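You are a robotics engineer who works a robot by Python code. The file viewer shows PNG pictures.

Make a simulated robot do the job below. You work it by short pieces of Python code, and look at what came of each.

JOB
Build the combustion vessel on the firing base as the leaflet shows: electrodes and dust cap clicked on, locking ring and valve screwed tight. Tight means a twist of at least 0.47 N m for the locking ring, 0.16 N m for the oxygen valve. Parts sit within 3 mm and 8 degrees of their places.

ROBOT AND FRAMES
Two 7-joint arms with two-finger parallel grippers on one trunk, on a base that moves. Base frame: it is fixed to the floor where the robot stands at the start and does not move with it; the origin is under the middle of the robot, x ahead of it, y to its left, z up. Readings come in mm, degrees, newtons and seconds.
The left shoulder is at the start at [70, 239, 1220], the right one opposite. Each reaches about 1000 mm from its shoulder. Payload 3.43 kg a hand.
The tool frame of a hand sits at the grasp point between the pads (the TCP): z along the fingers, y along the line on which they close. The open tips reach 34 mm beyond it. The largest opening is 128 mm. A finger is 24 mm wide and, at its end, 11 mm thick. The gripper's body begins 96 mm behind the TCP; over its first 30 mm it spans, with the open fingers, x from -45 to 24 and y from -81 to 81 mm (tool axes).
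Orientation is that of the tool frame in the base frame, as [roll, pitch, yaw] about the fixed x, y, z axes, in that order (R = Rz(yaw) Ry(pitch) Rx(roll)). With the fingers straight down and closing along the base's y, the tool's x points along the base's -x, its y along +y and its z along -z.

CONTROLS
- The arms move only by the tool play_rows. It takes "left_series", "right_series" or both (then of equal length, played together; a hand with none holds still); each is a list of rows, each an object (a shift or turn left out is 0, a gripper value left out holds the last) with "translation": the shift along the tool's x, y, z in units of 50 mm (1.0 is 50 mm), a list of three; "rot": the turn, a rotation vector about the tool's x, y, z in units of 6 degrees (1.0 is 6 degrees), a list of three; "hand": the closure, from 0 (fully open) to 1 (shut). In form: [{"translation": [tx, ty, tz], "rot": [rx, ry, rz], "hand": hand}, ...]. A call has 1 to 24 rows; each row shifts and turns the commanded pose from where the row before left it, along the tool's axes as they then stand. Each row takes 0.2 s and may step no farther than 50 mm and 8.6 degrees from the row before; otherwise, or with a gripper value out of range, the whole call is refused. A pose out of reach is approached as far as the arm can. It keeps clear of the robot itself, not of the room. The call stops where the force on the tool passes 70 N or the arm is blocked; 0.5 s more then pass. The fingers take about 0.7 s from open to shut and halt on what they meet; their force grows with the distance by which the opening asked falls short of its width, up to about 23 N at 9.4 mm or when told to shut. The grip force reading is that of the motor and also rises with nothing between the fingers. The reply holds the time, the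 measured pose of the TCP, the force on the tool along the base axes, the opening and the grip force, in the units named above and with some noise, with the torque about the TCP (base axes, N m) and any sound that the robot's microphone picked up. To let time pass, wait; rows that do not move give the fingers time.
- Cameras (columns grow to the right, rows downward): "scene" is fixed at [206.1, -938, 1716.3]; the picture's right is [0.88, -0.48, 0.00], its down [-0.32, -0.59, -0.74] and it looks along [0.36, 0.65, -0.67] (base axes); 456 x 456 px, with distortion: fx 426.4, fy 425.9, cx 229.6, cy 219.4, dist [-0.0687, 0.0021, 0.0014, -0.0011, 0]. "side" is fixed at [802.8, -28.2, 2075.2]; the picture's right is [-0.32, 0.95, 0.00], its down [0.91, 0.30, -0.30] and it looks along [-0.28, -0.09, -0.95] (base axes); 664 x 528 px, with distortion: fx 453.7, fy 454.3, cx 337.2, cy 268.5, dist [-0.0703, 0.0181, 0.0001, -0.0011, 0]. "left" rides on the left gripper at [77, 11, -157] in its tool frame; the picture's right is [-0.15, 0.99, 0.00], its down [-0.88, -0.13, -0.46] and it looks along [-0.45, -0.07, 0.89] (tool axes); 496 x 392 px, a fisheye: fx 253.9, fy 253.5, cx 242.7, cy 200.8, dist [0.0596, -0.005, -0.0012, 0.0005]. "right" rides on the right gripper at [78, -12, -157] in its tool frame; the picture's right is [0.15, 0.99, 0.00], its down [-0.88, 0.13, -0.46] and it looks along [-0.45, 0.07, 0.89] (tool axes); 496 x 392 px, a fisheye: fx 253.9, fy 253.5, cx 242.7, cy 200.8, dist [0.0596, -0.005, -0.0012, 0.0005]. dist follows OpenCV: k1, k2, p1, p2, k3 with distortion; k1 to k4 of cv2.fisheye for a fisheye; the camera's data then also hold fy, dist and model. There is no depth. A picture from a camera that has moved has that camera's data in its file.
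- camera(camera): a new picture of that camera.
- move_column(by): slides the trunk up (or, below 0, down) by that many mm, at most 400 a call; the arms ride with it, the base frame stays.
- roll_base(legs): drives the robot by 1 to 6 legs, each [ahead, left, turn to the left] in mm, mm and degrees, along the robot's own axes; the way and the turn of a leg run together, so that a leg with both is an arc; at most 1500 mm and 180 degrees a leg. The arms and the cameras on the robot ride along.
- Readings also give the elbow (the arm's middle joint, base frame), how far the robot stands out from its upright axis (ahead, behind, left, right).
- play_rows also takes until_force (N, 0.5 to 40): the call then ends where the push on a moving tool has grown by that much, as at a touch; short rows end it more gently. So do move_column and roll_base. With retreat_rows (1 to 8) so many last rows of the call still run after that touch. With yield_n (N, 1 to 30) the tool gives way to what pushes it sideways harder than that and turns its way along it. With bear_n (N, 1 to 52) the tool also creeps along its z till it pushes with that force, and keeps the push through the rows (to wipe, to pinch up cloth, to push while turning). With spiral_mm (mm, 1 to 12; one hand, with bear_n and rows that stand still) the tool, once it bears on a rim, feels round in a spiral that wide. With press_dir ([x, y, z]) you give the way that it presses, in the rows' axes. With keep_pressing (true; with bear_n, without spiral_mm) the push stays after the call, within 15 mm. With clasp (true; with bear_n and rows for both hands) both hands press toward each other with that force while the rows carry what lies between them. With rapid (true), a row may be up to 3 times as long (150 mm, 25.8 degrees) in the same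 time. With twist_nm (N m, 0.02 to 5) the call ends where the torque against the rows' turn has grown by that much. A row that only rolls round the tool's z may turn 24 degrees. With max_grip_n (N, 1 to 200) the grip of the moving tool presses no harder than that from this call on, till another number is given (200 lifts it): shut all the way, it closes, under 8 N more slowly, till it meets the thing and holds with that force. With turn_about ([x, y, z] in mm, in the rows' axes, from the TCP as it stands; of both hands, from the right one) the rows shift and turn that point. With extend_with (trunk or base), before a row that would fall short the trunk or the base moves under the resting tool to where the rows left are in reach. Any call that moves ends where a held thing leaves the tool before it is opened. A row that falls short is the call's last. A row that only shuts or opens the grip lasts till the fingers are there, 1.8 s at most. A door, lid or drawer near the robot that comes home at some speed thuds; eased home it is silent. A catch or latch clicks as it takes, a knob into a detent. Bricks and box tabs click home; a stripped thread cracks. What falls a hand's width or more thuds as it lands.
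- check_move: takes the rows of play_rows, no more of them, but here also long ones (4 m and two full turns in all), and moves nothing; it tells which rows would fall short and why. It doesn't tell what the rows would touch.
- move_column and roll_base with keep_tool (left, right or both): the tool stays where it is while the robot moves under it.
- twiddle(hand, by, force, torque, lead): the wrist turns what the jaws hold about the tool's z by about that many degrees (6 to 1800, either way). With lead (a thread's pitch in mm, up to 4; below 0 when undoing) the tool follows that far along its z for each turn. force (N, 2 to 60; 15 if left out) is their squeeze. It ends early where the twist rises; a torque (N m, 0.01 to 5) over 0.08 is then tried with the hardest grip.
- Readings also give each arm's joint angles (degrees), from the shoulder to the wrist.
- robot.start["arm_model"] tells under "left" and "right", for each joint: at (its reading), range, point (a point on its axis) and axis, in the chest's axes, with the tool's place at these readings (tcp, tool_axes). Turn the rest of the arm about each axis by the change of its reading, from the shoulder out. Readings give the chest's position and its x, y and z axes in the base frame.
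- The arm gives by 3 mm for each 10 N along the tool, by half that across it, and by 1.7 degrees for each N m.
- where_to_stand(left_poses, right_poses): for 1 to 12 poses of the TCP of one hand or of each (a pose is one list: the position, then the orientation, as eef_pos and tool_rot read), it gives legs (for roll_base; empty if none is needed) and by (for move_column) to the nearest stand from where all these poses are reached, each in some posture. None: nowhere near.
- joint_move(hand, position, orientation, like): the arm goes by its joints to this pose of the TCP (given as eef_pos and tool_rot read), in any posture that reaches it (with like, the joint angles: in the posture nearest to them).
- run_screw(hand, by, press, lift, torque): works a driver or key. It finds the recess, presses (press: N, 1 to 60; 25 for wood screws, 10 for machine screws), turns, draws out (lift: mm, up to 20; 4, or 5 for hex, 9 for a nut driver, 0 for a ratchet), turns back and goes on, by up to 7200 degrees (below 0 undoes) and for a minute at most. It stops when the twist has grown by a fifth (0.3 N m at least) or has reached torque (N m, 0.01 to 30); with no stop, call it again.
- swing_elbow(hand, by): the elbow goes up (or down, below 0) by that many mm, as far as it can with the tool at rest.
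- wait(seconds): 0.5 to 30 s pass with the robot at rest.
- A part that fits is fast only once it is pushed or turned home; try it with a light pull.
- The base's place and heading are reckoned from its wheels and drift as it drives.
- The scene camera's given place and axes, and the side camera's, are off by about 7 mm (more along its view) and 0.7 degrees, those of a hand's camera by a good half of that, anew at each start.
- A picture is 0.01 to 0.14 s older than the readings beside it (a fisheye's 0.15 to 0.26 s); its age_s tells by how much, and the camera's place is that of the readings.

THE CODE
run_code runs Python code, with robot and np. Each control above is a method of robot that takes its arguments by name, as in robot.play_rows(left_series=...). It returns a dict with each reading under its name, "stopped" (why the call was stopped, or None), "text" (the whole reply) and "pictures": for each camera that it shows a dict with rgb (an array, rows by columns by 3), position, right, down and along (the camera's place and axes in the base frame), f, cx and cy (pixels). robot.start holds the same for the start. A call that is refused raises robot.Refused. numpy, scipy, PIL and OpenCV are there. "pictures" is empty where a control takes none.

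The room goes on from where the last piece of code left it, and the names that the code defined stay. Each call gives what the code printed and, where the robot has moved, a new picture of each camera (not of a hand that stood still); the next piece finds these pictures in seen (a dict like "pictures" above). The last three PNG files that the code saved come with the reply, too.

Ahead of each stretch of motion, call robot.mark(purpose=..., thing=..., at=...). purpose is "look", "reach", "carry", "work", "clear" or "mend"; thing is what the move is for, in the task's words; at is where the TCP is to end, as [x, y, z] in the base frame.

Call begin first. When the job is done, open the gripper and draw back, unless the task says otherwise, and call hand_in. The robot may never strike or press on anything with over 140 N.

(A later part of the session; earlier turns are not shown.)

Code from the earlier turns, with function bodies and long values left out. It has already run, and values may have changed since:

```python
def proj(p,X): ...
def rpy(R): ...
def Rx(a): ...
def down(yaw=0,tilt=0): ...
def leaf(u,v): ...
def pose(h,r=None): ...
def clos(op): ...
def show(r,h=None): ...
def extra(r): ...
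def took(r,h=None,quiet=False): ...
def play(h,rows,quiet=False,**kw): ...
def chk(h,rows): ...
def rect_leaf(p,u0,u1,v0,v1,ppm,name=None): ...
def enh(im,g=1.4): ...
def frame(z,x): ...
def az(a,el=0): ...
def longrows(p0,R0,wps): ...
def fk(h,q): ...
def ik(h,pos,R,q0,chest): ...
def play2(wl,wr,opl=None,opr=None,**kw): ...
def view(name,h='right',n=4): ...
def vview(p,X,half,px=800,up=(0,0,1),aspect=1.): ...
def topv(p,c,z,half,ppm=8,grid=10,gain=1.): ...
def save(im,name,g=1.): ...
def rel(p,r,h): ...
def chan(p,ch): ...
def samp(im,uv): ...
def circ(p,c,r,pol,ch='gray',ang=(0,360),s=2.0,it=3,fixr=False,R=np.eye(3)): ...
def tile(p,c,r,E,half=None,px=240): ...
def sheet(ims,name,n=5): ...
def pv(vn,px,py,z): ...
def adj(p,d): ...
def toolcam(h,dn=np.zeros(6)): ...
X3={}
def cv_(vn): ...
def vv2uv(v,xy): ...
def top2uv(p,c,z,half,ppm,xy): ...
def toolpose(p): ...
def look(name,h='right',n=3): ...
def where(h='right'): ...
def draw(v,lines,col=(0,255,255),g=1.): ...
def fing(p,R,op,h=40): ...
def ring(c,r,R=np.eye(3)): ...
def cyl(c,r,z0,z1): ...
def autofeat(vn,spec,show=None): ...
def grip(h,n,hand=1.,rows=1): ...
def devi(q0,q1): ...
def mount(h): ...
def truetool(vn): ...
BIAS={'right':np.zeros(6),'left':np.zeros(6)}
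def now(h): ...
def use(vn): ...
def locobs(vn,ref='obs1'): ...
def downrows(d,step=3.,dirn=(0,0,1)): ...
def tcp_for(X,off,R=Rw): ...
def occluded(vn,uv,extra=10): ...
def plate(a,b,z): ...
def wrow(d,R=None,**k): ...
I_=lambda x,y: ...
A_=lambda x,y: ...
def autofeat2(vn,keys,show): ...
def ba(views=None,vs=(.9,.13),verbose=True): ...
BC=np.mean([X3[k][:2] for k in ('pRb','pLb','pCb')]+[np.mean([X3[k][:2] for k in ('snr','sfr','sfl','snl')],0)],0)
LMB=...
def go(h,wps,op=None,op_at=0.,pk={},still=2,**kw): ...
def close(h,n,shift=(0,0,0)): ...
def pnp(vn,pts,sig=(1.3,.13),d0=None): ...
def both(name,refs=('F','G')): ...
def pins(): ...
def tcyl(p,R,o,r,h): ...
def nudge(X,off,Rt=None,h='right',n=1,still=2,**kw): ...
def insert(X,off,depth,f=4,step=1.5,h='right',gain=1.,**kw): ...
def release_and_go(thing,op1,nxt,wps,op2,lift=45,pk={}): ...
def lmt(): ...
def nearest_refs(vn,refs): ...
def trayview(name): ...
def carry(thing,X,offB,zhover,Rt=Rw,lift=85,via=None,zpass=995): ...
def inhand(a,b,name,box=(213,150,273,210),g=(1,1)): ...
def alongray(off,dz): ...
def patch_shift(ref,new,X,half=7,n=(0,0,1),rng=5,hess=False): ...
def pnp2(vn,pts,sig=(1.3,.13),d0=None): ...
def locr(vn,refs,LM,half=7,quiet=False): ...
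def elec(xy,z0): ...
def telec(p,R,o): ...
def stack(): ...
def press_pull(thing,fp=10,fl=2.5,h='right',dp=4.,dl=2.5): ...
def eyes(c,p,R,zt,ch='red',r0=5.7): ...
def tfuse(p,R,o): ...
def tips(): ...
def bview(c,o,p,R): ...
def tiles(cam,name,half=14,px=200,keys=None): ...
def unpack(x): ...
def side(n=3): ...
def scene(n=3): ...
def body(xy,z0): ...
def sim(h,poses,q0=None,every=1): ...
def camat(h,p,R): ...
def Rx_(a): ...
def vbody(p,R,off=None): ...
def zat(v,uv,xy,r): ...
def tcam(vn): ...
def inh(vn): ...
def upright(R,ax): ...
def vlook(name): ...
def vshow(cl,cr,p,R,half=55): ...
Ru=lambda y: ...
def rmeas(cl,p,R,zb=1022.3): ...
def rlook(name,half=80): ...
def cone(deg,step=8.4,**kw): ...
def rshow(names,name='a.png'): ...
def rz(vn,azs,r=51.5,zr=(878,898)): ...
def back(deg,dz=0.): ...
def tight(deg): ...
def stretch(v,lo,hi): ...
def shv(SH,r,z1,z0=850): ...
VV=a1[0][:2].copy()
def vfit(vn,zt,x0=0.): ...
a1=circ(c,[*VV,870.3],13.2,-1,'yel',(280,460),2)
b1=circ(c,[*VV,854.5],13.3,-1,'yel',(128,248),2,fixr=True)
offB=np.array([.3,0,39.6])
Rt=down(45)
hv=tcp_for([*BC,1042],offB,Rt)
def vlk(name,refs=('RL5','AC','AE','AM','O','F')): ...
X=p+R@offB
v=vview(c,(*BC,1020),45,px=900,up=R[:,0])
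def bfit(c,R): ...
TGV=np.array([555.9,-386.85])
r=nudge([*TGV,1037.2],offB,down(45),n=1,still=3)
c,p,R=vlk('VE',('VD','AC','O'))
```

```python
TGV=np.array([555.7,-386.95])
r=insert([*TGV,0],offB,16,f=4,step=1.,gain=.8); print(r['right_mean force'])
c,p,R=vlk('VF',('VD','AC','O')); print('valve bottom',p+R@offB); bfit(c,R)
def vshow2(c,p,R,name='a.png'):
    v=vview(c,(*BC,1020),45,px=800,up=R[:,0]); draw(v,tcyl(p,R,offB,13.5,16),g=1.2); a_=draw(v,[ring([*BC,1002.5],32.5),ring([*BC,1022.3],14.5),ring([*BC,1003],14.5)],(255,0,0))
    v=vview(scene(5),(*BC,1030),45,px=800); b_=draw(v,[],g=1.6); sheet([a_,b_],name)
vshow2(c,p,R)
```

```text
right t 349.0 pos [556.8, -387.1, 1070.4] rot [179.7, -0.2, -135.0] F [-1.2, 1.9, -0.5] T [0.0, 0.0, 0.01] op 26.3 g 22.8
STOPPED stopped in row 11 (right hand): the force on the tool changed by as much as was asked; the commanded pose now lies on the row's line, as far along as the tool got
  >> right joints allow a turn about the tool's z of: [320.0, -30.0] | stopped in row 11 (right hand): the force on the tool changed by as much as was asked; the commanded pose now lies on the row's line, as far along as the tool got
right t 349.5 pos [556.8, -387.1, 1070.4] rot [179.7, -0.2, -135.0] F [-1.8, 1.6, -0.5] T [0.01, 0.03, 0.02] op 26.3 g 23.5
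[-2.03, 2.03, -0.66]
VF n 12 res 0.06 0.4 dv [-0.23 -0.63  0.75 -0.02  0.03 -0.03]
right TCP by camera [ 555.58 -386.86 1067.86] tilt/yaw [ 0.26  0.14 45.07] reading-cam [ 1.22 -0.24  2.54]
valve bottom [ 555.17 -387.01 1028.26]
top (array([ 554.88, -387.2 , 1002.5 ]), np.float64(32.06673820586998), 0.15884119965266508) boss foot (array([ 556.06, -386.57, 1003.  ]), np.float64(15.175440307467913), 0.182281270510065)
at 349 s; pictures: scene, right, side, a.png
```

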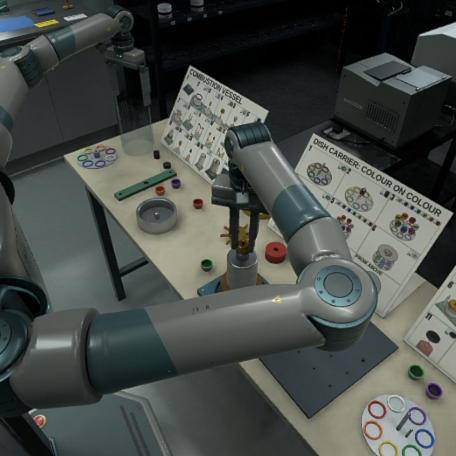

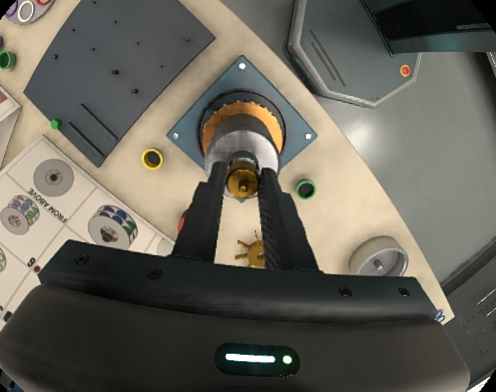

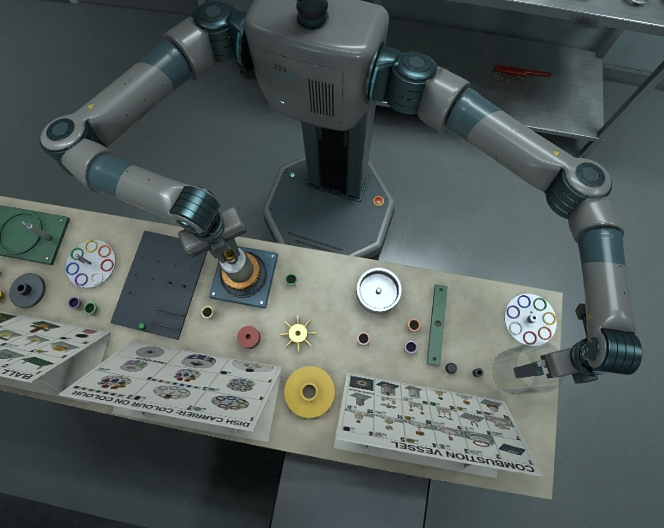

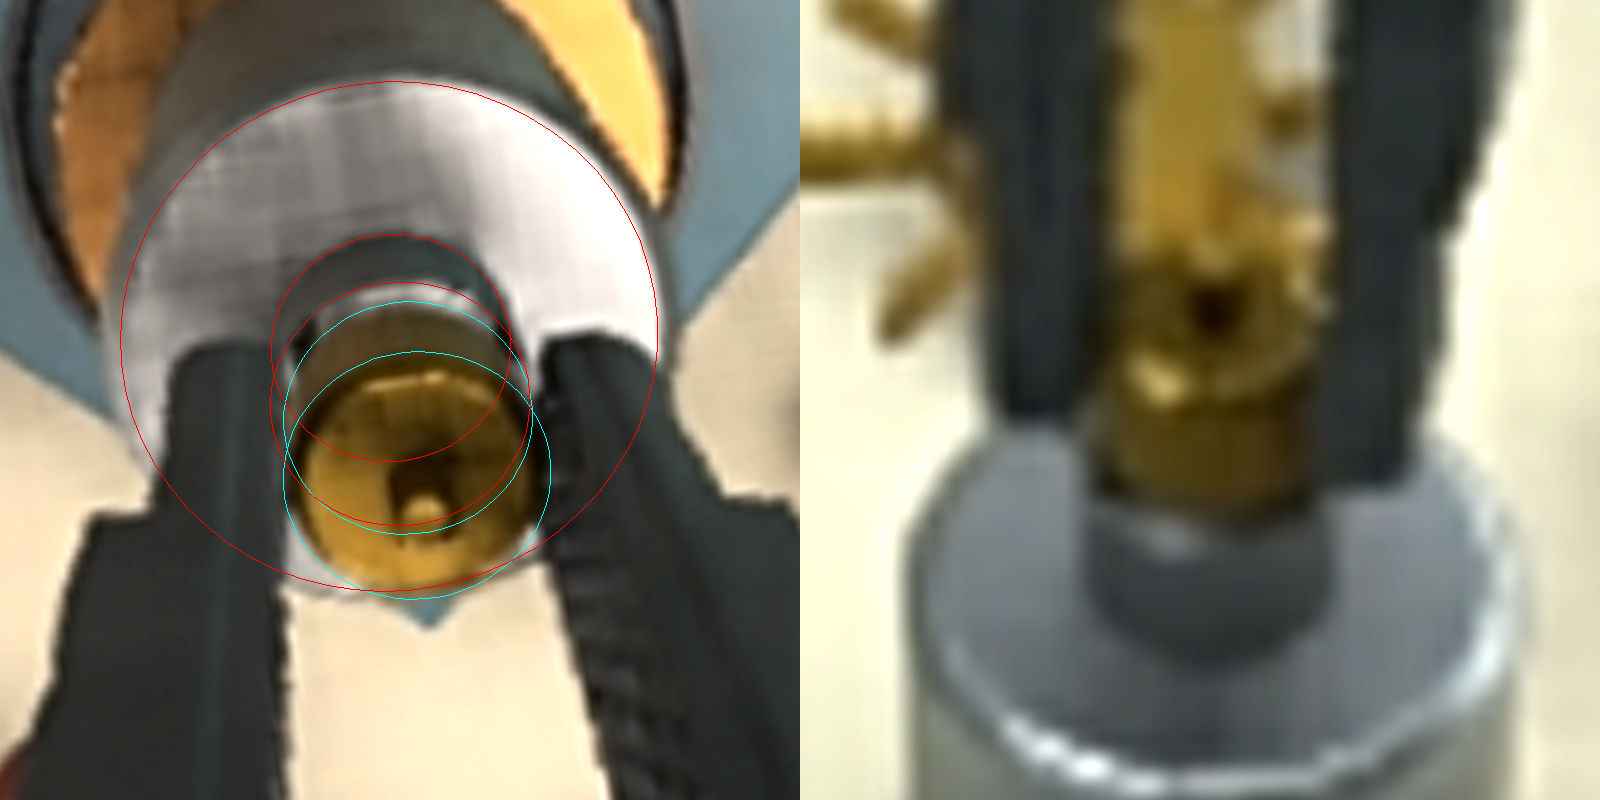

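```python
def roll(deg,step=20.,**kw):
    n=int(np.ceil(abs(deg)/step)); w=np.ones(n)
    if n>4: w[0]=w[-1]=.7
    w/=w.sum()
    if np.abs(deg*w).max()>23.9: w=np.ones(n)/n
    r=took(robot.play_rows(right_series=[{'rot':[0,0,float(deg*k/6)]} for k in w],**kw),'right'); print('  yaw %.1f'%((rpy(pose('right')[1])[2])%360-180),'j7',r['right_joint angles'][6]); return r
robot.mark(purpose='work',thing='oxygen valve',at=list(pose('right')[0]))
r=roll(310,step=19,bear_n=3,twist_nm=.09,max_grip_n=12)
c,p,R=vlk('VG',('VD','AC','O','F','RL5')); print('valve bottom',p+R@offB); vshow2(c,p,R)
```

```text
right t 354.0 pos [556.2, -387.2, 1069.0] rot [179.6, 0.0, -85.0] F [-1.6, -0.8, 3.6] T [0.02, 0.0, 0.02] op 26.6 g 12.3
  >> right joints allow a turn about the tool's z of: [30.0, -340.0]
  yaw 95.0 j7 166.7
VG n 7 res 0.36 1.45 dv [-0.77 -0.35  1.89  0.01 -0.16  0.49]
right TCP by camera [ 555.84 -387.36 1066.51] tilt/yaw [ 0.28 -0.03 95.67] reading-cam [0.36 0.16 2.49]
valve bottom [ 555.68 -387.65 1026.92]
at 354 s; pictures: scene, right, side, a.png
```

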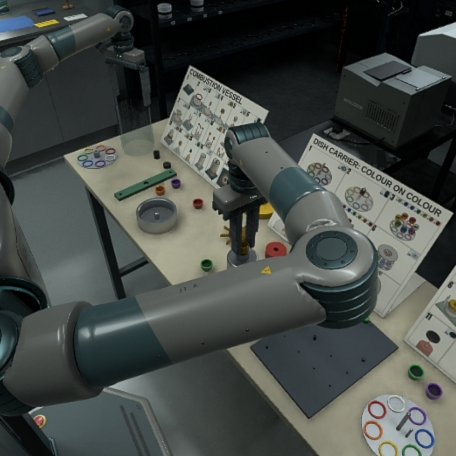

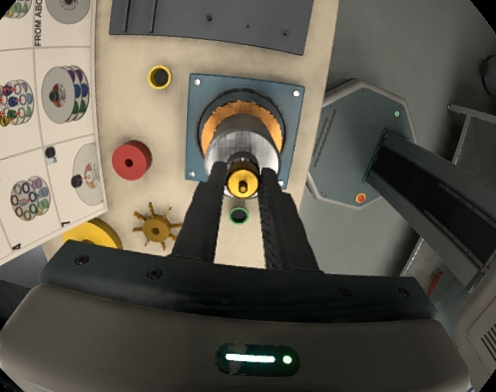

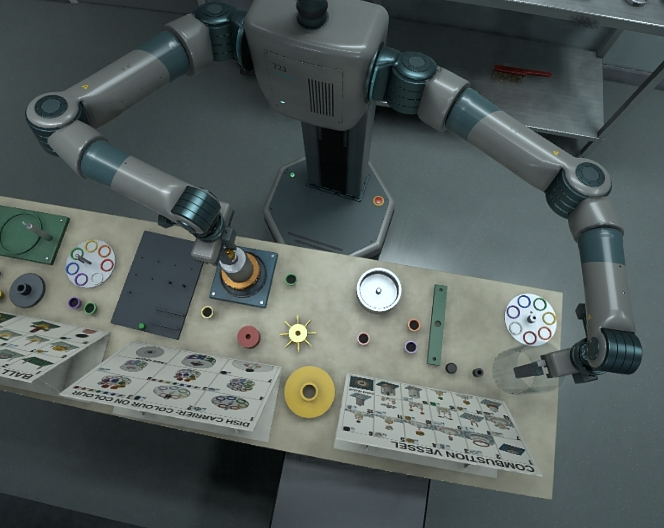

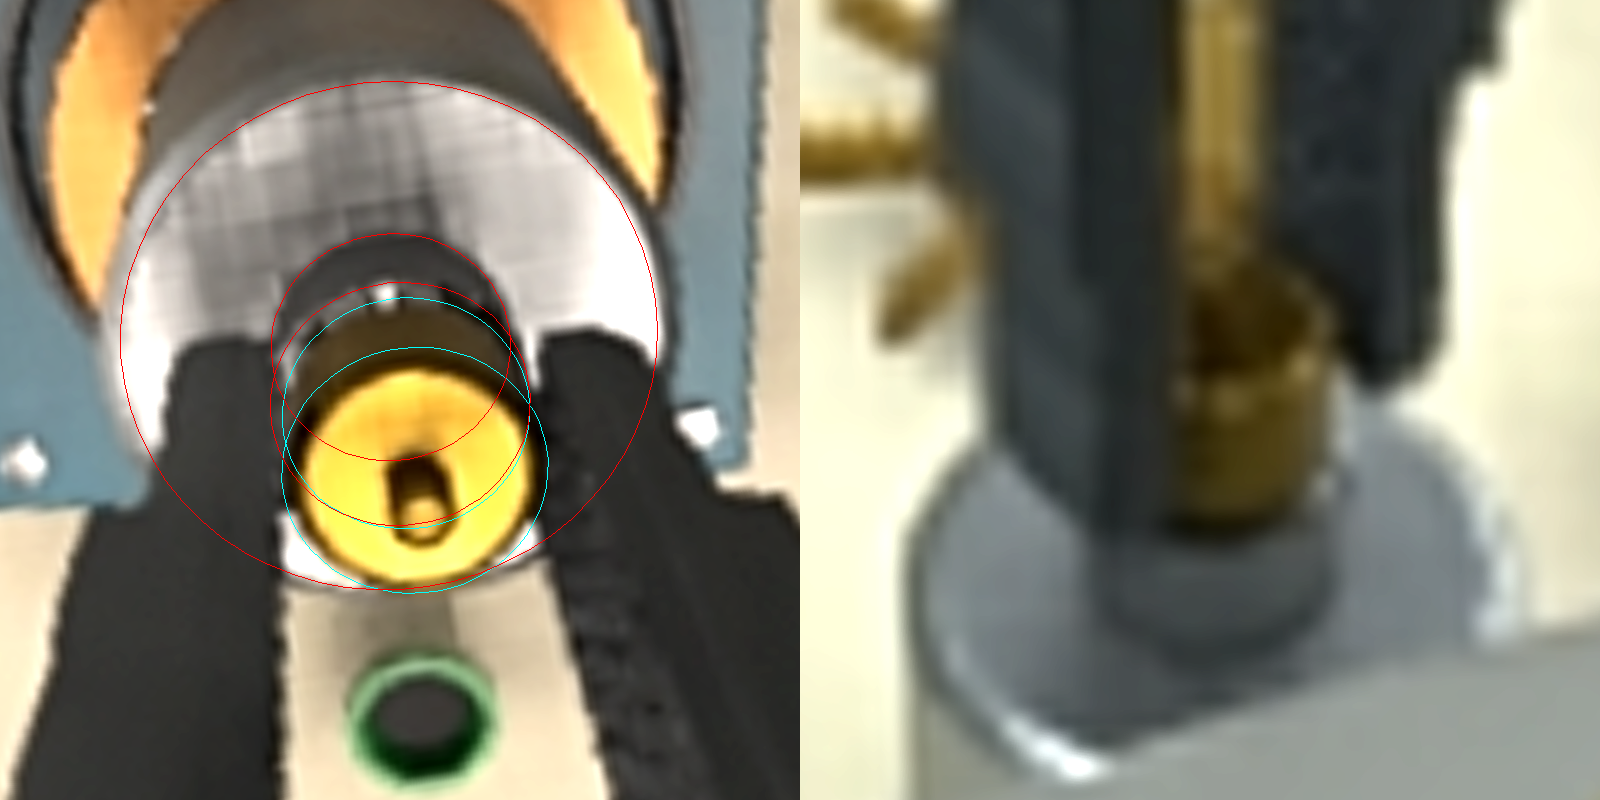

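```python
def rback(deg,dz=-1.):
    n=int(np.ceil(deg/23.5)); rows=[{'translation':[0,0,dz/50]},{'hand':clos(36)}]+[{'rot':[0,0,-deg/n/6]}]*n+[{},{'hand':1.},{}]
    r=took(robot.play_rows(right_series=rows,max_grip_n=12),'right'); print('  j7',r['right_joint angles'][6]); return r
r=rback(325)
if not r['stopped']: r=roll(325,step=19,bear_n=3,twist_nm=.09)
c,p,R=vlk('VH',('VG','VD','AC','O','F','RL5')); print('valve bottom',p+R@offB); vshow2(c,p,R)
```

```text
right t 358.8 pos [556.3, -387.2, 1069.2] rot [179.7, -0.3, -119.8] F [-2.3, 0.5, -0.8] T [-0.03, -0.03, -0.01] op 26.5 g 10.0
  >> right joints allow a turn about the tool's z of: [330.0, -10.0]
  j7 -156.0
right t 363.5 pos [558.0, -386.9, 1067.5] rot [179.7, 0.1, -85.1] F [-2.7, -1.3, 1.9] T [-0.02, -0.01, 0.02] op 26.4 g 11.7
  >> right joints allow a turn about the tool's z of: [0.0, -340.0]
  yaw 94.9 j7 168.1
VH n 12 res 0.08 0.17 dv [-0.54 -2.06  1.63 -0.1  -0.14  0.45]
right TCP by camera [ 555.76 -387.33 1065.35] tilt/yaw [ 0.23 -0.18 95.23] reading-cam [2.24 0.43 2.15]
valve bottom [ 555.61 -387.52 1025.75]
at 364 s; pictures: scene, side, a.png
```

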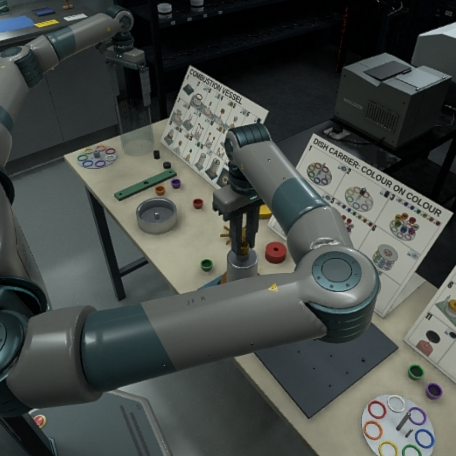

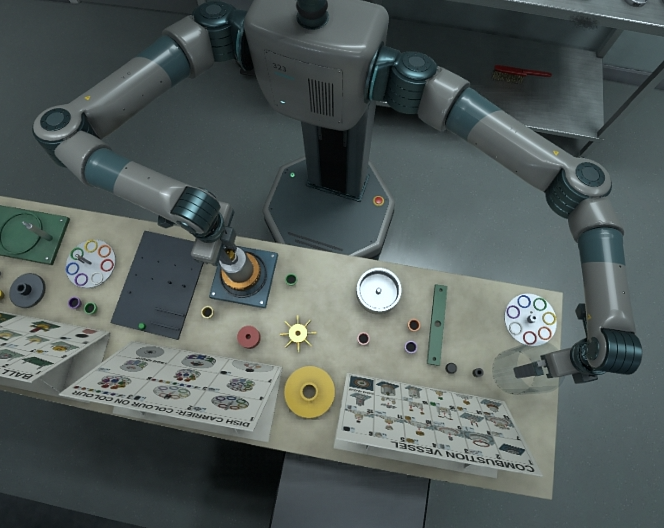

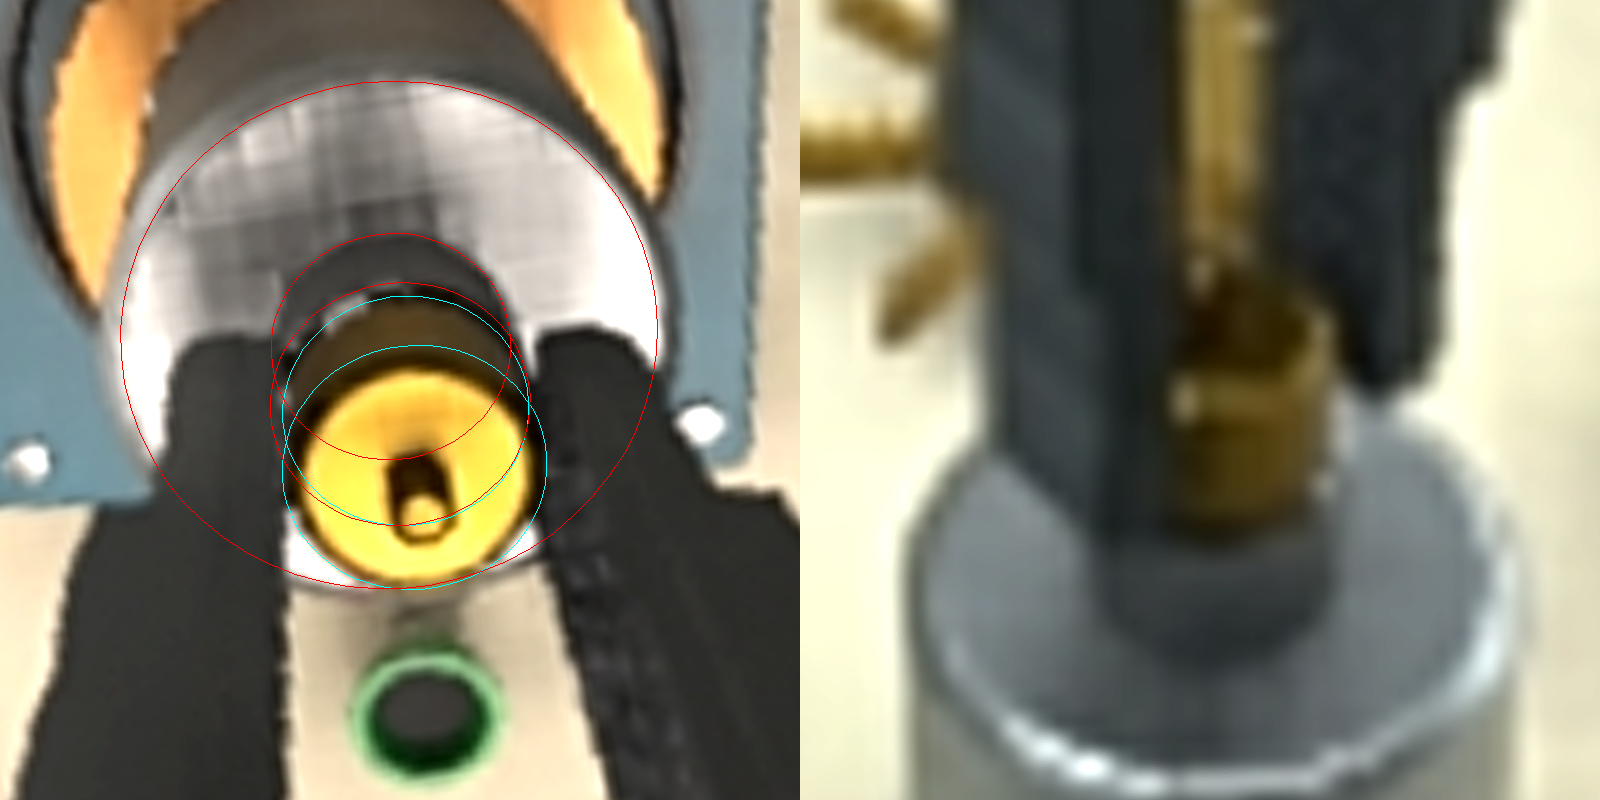

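```python
def vz(vn):
    c=cv_(vn); p,R=truetool(vn); ax=np.degrees(np.arctan2(R[1,0],R[0,0])); u=np.r_[R[:2,0],0]
    t=circ(c,[*BC,1002.5],32.8,-1,'gray',(ax-95,ax+95),2.5,fixr=True); b=circ(c,[*BC,1003],14.7,1,'gray',(ax-70,ax+70),2,fixr=True)
    a=circ(c,[*BC,1044],12,-1,'yel',(0,360),2.5)
    tn=np.linalg.norm((c['position']-a[0])[:2])/(c['position'][2]-1044)
    print(vn,'top',t[0],'foot',b[0],'valve',a[:3],'z by top %.2f'%(1044-((a[0]-t[0])@u)/tn),'by foot %.2f'%(1044-((a[0]-b[0])@u)/tn),'by map %.2f'%(1044-((a[0]-[555.8,-386.9,0])@u)/tn),'in hand',R.T@(a[0]-p))
for vn in ('VF','VG','VH'): vz(vn)
inhand('VG','VH','a.png',box=(213,140,273,205))
```

```text
VF top [ 555.6  -386.74 1002.5 ] foot [ 555.62 -386.91 1003.  ] valve (array([ 555.53, -386.44, 1044.  ]), np.float64(12.057870498930118), 0.3946182780872191) z by top 1044.37 by foot 1044.63 by map 1044.31 in hand [-0.32  0.22 23.86]
VG top [ 555.66 -386.79 1002.5 ] foot [ 555.79 -387.09 1003.  ] valve (array([ 555.71, -387.63, 1044.  ]), np.float64(11.634717532449436), 0.17721813942522538) z by top 1042.07 by foot 1042.78 by map 1042.35 in hand [ 0.27  0.05 22.52]
VH top [ 555.67 -386.61 1002.5 ] foot [ 555.75 -386.92 1003.  ] valve (array([ 555.73, -387.74, 1044.  ]), np.float64(11.553767285073823), 0.1170266796242916) z by top 1041.42 by foot 1042.14 by map 1042.11 in hand [ 0.47 -0.02 21.35]
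at 364 s; pictures: a.png
```

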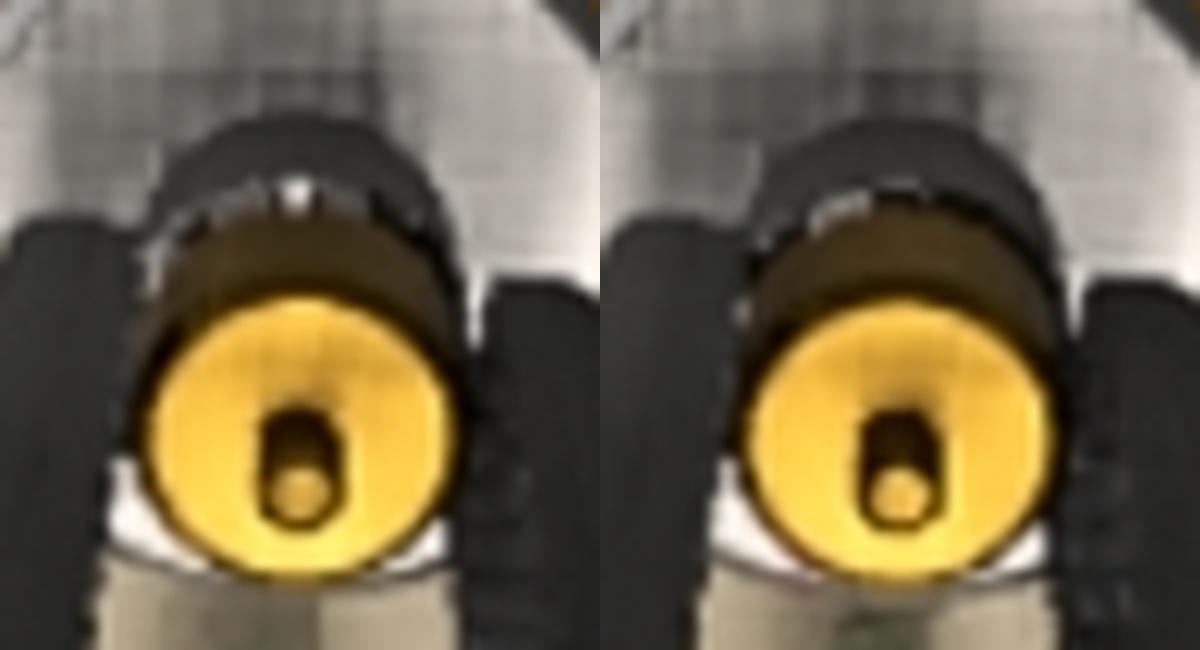

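```python
r=rback(325,dz=-.8)
if not r['stopped']: r=roll(325,step=17,bear_n=3,twist_nm=.09)
c,p,R=vlk('VI',('VH','VG','VD','AC','O','F','RL5')); print('valve bottom',p+R@offB); vz('VI')
```

```text
right t 368.6 pos [556.0, -385.6, 1067.3] rot [179.6, -0.4, -120.0] F [-5.1, 0.4, -0.2] T [-0.01, 0.02, 0.01] op 26.2 g 10.9
  >> right joints allow a turn about the tool's z of: [330.0, -10.0]
  j7 -155.9
right t 373.3 pos [557.2, -386.1, 1065.6] rot [179.5, -0.1, -85.0] F [-3.6, 1.7, 3.0] T [0.02, 0.13, 0.02] op 26.2 g 11.6
  >> right joints allow a turn about the tool's z of: [0.0, -340.0]
  yaw 95.0 j7 168.2
VI n 12 res 0.07 0.79 dv [-1.13 -0.79 -0.14 -0.1   0.01  0.1 ]
right TCP by camera [ 555.58 -386.43 1063.53] tilt/yaw [ 0.23  0.17 95.23] reading-cam [1.62 0.33 2.07]
valve bottom [ 555.46 -386.86 1023.93]
VI top [ 555.14 -386.15 1002.5 ] foot [ 555.6  -386.79 1003.  ] valve (array([ 555.73, -388.01, 1044.  ]), np.float64(11.466724592934863), 0.165290761313753) z by top 1039.57 by foot 1041.15 by map 1041.45 in hand [ 1.53 -0.09 19.54]
at 373 s; pictures: scene, side
```

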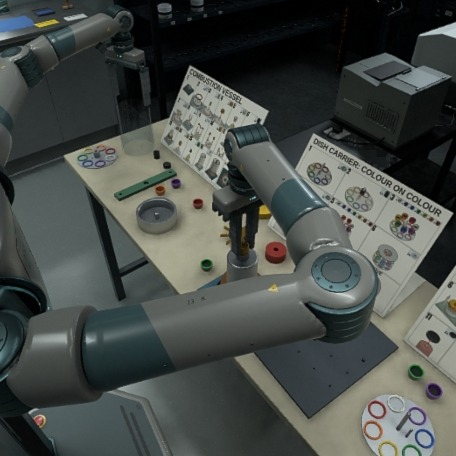

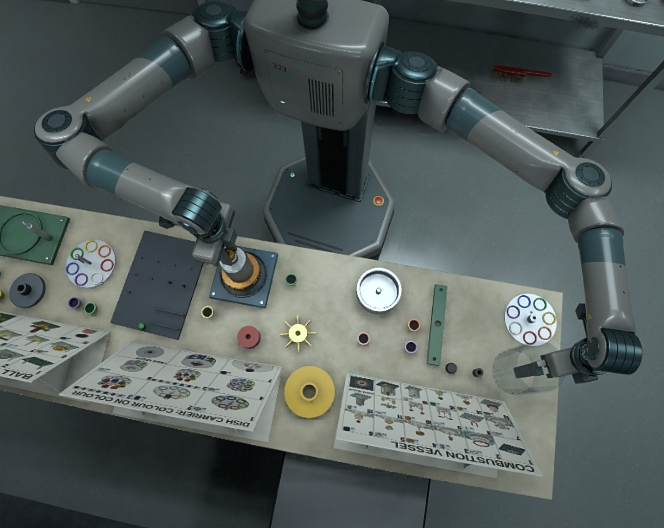

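```python
R=pose('right')[1]; d=R.T@np.array([-.6,0,1.2])/50
n=12; rows=[{'translation':[float(x) for x in d]},{'hand':clos(36)}]+[{'rot':[0,0,-280/n/6]}]*n+[{},{'hand':1.},{}]
r=took(robot.play_rows(right_series=rows,max_grip_n=12),'right')
if not r['stopped']: r=roll(275,step=12,bear_n=3,twist_nm=.09)
c,p,R=vlk('VJ',('VH','VG','VD','AC','O','F','RL5')); print('valve bottom',p+R@offB); vz('VJ')
```

```text
right t 377.8 pos [557.5, -386.6, 1065.6] rot [-179.9, -0.4, -164.9] F [-2.8, 0.3, -0.1] T [0.0, 0.03, -0.02] op 26.2 g 11.3
  >> right joints allow a turn about the tool's z of: [310.0, -60.0]
right t 380.4 pos [556.9, -384.9, 1064.4] rot [-179.5, 0.3, 90.1] F [-2.4, 2.2, 0.2] T [0.01, -0.08, -0.11] op 27.0 g 11.8
STOPPED stopped in row 11 (right hand): the torque grew by the amount asked; the commanded pose is now the measured one
  >> right joints allow a turn about the tool's z of: [180.0, -160.0] | stopped in row 11 (right hand): the torque grew by the amount asked; the commanded pose is now the measured one
  yaw -89.9 j7 -5.9
VJ n 5 res 0.08 0.11 dv [ 0.28  0.41  0.68  0.04 -0.02 -0.01]
right TCP by camera [ 556.67 -386.61 1063.89] tilt/yaw [ -0.64  -0.28 -90.05] reading-cam [0.23 1.71 0.51]
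valve bottom [ 556.23 -386.5  1024.29]
VJ top [ 555.77 -388.11 1002.5 ] foot [ 556.21 -387.79 1003.  ] valve (array([ 556.23, -386.44, 1044.  ]), np.float64(11.584477948636566), 0.3329413947171766) z by top 1040.24 by foot 1040.97 by map 1042.97 in hand [ 0.26 -0.22 19.89]
at 380 s; pictures: scene, right, side
```

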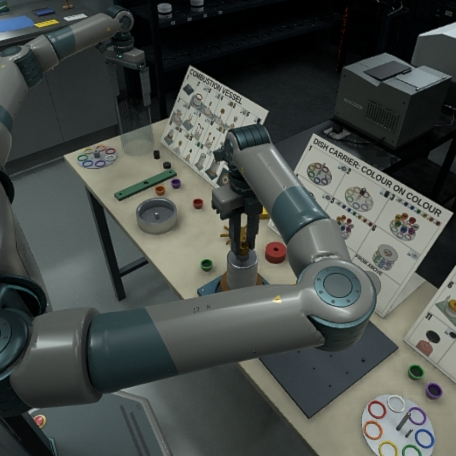

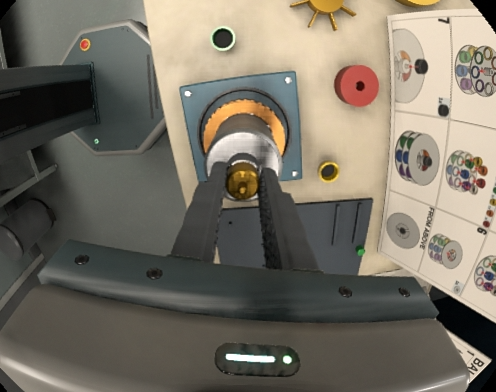

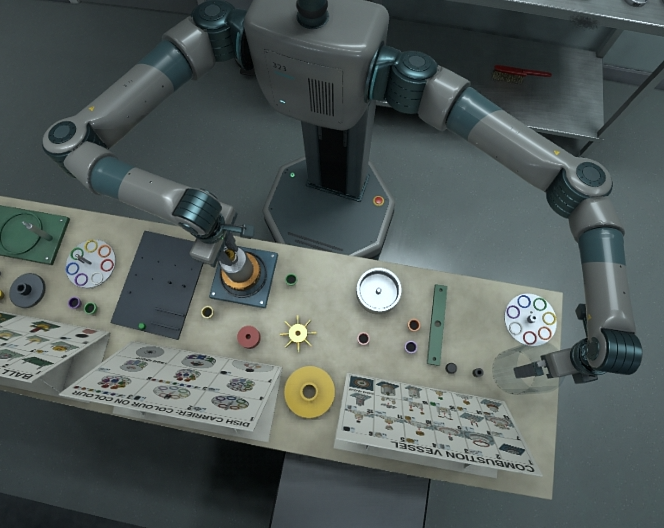

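```python
r=took(robot.play_rows(right_series=[{'hand':1.}]+[{'rot':[0,0,1./6]}]*2+[{},{}],max_grip_n=200),'right'); t=r['right_torque'][2]
for i in range(5):
    if t>.235: break
    d=float(np.clip((.27-t)*18,1.,3.5)); n=int(np.ceil(d/1.2))
    r=took(robot.play_rows(right_series=[{'rot':[0,0,d/n/6]}]*n+[{},{}]),'right'); t=r['right_torque'][2]
```

```text
right t 381.6 pos [557.0, -385.4, 1064.4] rot [-179.3, 0.0, 89.1] F [-3.0, 2.9, -0.7] T [0.02, -0.02, 0.05] op 26.2 g 21.8
  >> right joints allow a turn about the tool's z of: [180.0, -160.0]
right t 382.7 pos [557.0, -387.9, 1064.0] rot [-179.4, 0.0, 85.7] F [-3.2, 1.5, -0.1] T [0.03, 0.02, 0.09] op 26.3 g 21.6
  >> right joints allow a turn about the tool's z of: [170.0, -170.0]
right t 383.8 pos [555.5, -387.2, 1064.5] rot [-179.3, 0.2, 82.5] F [-2.6, -0.9, 0.0] T [0.0, -0.05, 0.16] op 26.0 g 21.6
  >> right joints allow a turn about the tool's z of: [170.0, -170.0]
right t 384.7 pos [555.4, -386.9, 1064.4] rot [-179.4, 0.1, 80.4] F [-0.2, -2.4, 2.2] T [0.01, -0.06, 0.14] op 25.9 g 20.9
  >> right joints allow a turn about the tool's z of: [170.0, -170.0]
right t 385.6 pos [555.9, -387.0, 1063.8] rot [-179.5, 0.4, 78.1] F [-0.5, -2.0, -0.1] T [-0.03, -0.02, 0.2] op 25.9 g 21.4
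  >> right joints allow a turn about the tool's z of: [170.0, -170.0]
right t 386.5 pos [555.9, -386.9, 1063.8] rot [-179.4, 0.6, 76.9] F [-1.8, -0.8, -0.2] T [0.01, -0.01, 0.24] op 25.9 g 21.7
  >> right joints allow a turn about the tool's z of: [170.0, -180.0]
at 387 s; pictures: scene, right, side
```

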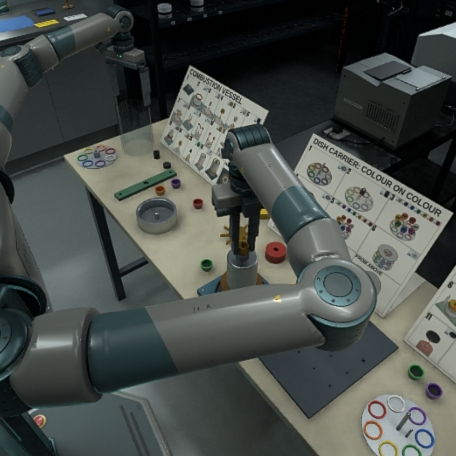

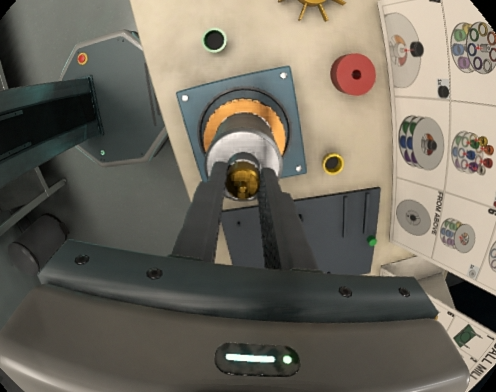

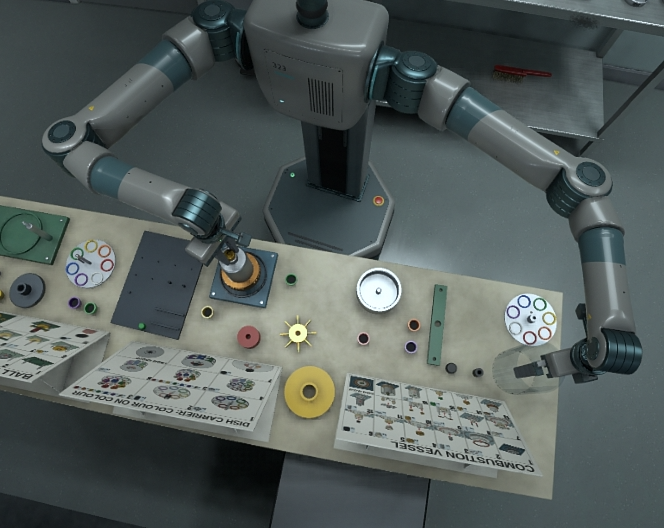

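```python
r=took(robot.play_rows(right_series=[{'rot':[0,0,.8/6]}]*2+[{},{}]),'right')
r=took(robot.wait(seconds=.5),'right')
c,p,R=vlk('VK',('VJ','VH','VG','VD','AC','O','F')); print('valve bottom',p+R@offB); vz('VK'); vshow2(c,p,R)
ims=[]
for vn in ('AP','AP2','L','L2','AK','AL','R','P','VA','T2'):
    cc=cv_(vn); q=proj(cc,X3['cap'])[0]; print(vn,np.round(q),np.round(cc['position']))
    if 10<q[0]<486 and 10<q[1]<250:
        v=vview(cc,X3['cap']-[0,0,6],20,px=400); ims.append(draw(v,cyl(X3['cap'],7.5,854.3,866.9),g=1.5))
sheet(ims,'b.png',4)
```

```text
right t 387.4 pos [555.9, -386.9, 1063.8] rot [-179.4, 0.4, 75.4] F [-2.6, -1.0, -0.1] T [-0.02, -0.02, 0.23] op 25.9 g 21.3
  >> right joints allow a turn about the tool's z of: [160.0, -180.0]
right t 387.9 pos [555.9, -386.9, 1063.8] rot [-179.3, 0.4, 75.4] F [-2.7, -0.9, -0.6] T [-0.03, 0.02, 0.25] op 25.9 g 20.7
VK n 15 res 0.18 0.83 dv [-0.29  0.04  1.1   0.08 -0.04 -0.03]
right TCP by camera [ 556.07 -386.55 1062.61] tilt/yaw [  -0.63   -0.61 -104.66] reading-cam [-0.17 -0.35  1.19]
valve bottom [ 555.62 -386.56 1023.01]
VK top [ 554.95 -387.36 1002.5 ] foot [ 555.68 -386.99 1003.  ] valve (array([ 555.98, -385.54, 1044.  ]), np.float64(11.864601578137952), 0.4469245391779209) z by top 1039.49 by foot 1040.71 by map 1040.97 in hand [ 1.15 -0.14 18.6 ]
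AP [351. 220.] [ 695. -465. 1059.]
AP2 [352. 228.] [ 696. -462. 1051.]
L [271. 106.] [ 753. -586. 1049.]
L2 [275. 104.] [ 752. -587. 1047.]
AK [315. 245.] [ 659. -703. 1053.]
AL [315. 247.] [ 660. -702. 1049.]
R [315. 203.] [ 690. -520. 1054.]
P [330. 173.] [ 690. -550. 1052.]
VA [238. 302.] [ 539. -661. 1075.]
T2 [381. 145.] [ 661. -578. 1048.]
at 388 s; pictures: scene, side, a.png, b.png
```

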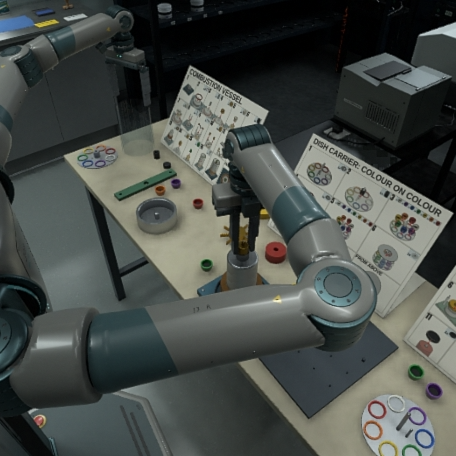

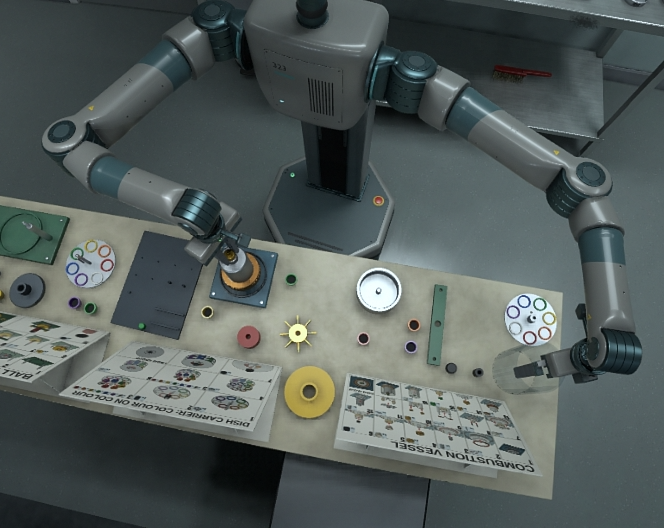

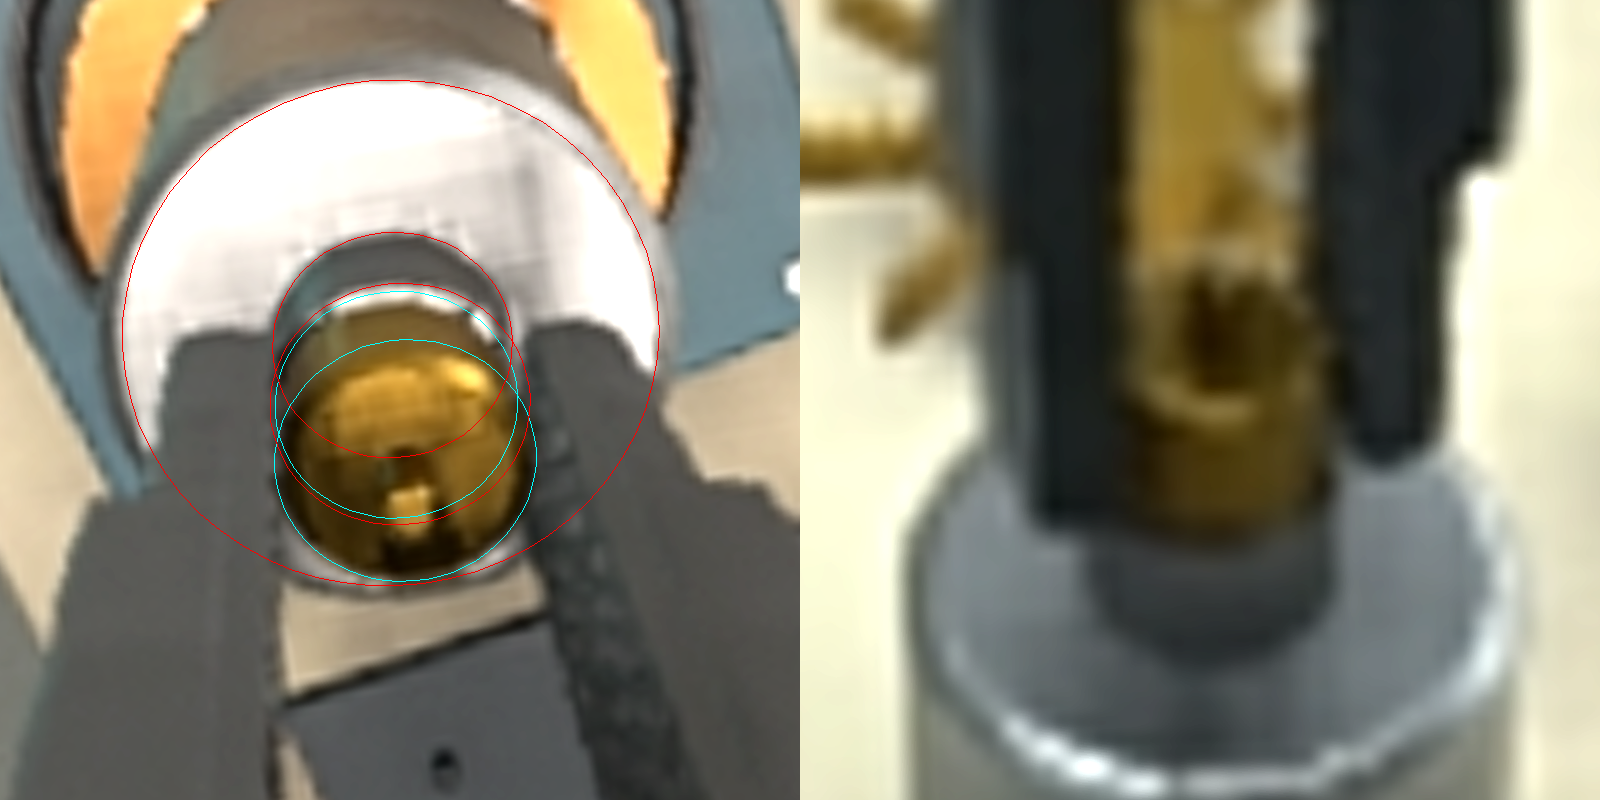

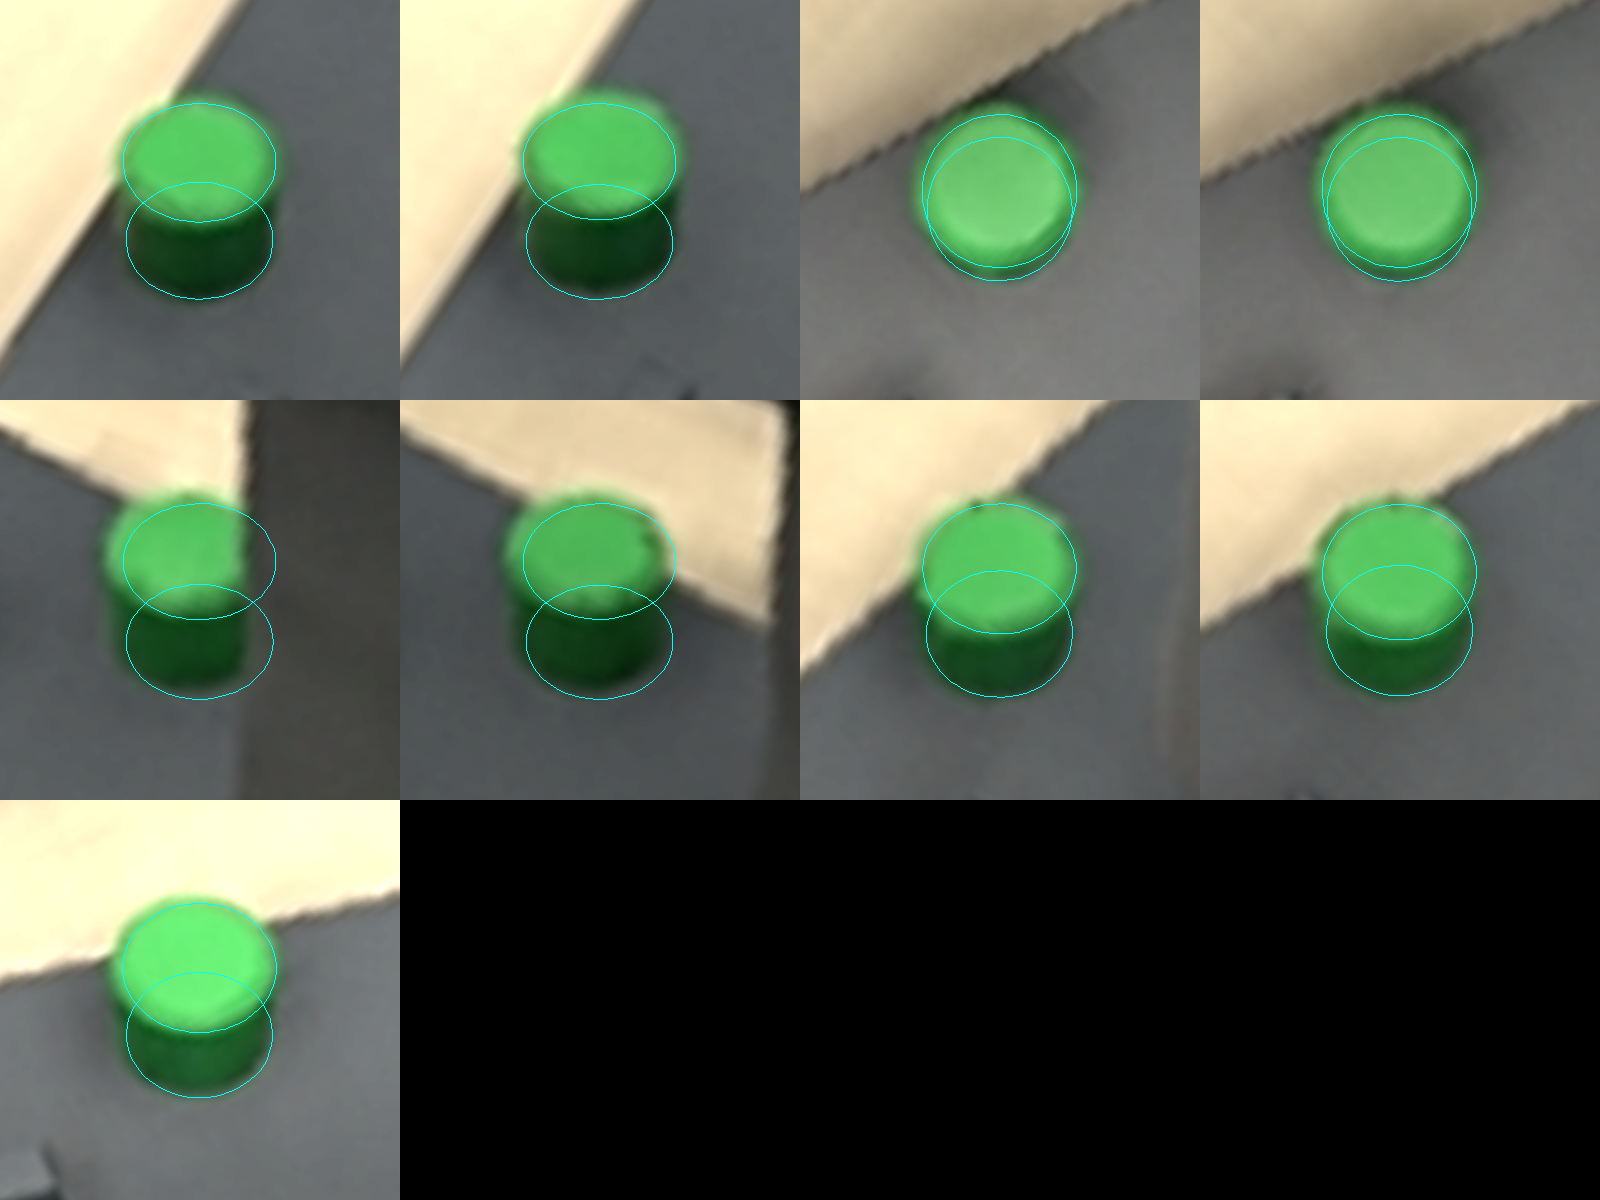

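```python
CP=np.array(X3['cap'][:2]); Rc_=down(-43)
p,R=now('right')
r=release_and_go('oxygen valve',38,'dust cap',[(np.array([680,-500,1075.]),down(-70)),(np.array([*CP,965.]),Rc_),(np.array([*CP,910.]),Rc_)],26,lift=45,pk=dict(blend=35))
r=took(robot.wait(seconds=.5),'right',quiet=True)
c,p,R=trayview('CA')
a1=circ(c,[*CP,866.3],7.6,-1,'green',(0,360),2.5); print(a1[:3],R.T@(a1[0]-p))
v=vview(c,X3['cap'],40,px=800,up=R[:,0]); draw(v,[ring(a1[0],a1[1])]+fing(p,R,26),g=1.5)
q=np.array([*a1[0][:2],891.3]); draw(v,fing(q,R,26,h=0),(255,0,0)).save('a.png')
```

```text
right t 392.0 pos [778.2, -599.0, 912.3] rot [179.9, -0.2, 136.4] F [0.4, -1.0, 0.6] T [0.02, 0.01, 0.01] op 25.9 g 0.0
  >> right joints allow a turn about the tool's z of: [280.0, -60.0]
CA n 11 res 0.38 1.16 dv [-0.19 -1.38 -1.55  0.05  0.06 -0.01]
right TCP by camera [ 775.22 -598.37  912.47] tilt/yaw [  0.05   0.11 -43.78] reading-cam [ 2.98 -0.63 -0.17]
(array([ 777.94, -596.8 ,  866.3 ]), np.float64(7.966438838954166), 0.22375493237266098) [-0.97  2.98 46.17]
at 393 s; pictures: scene, right, side, a.png
```

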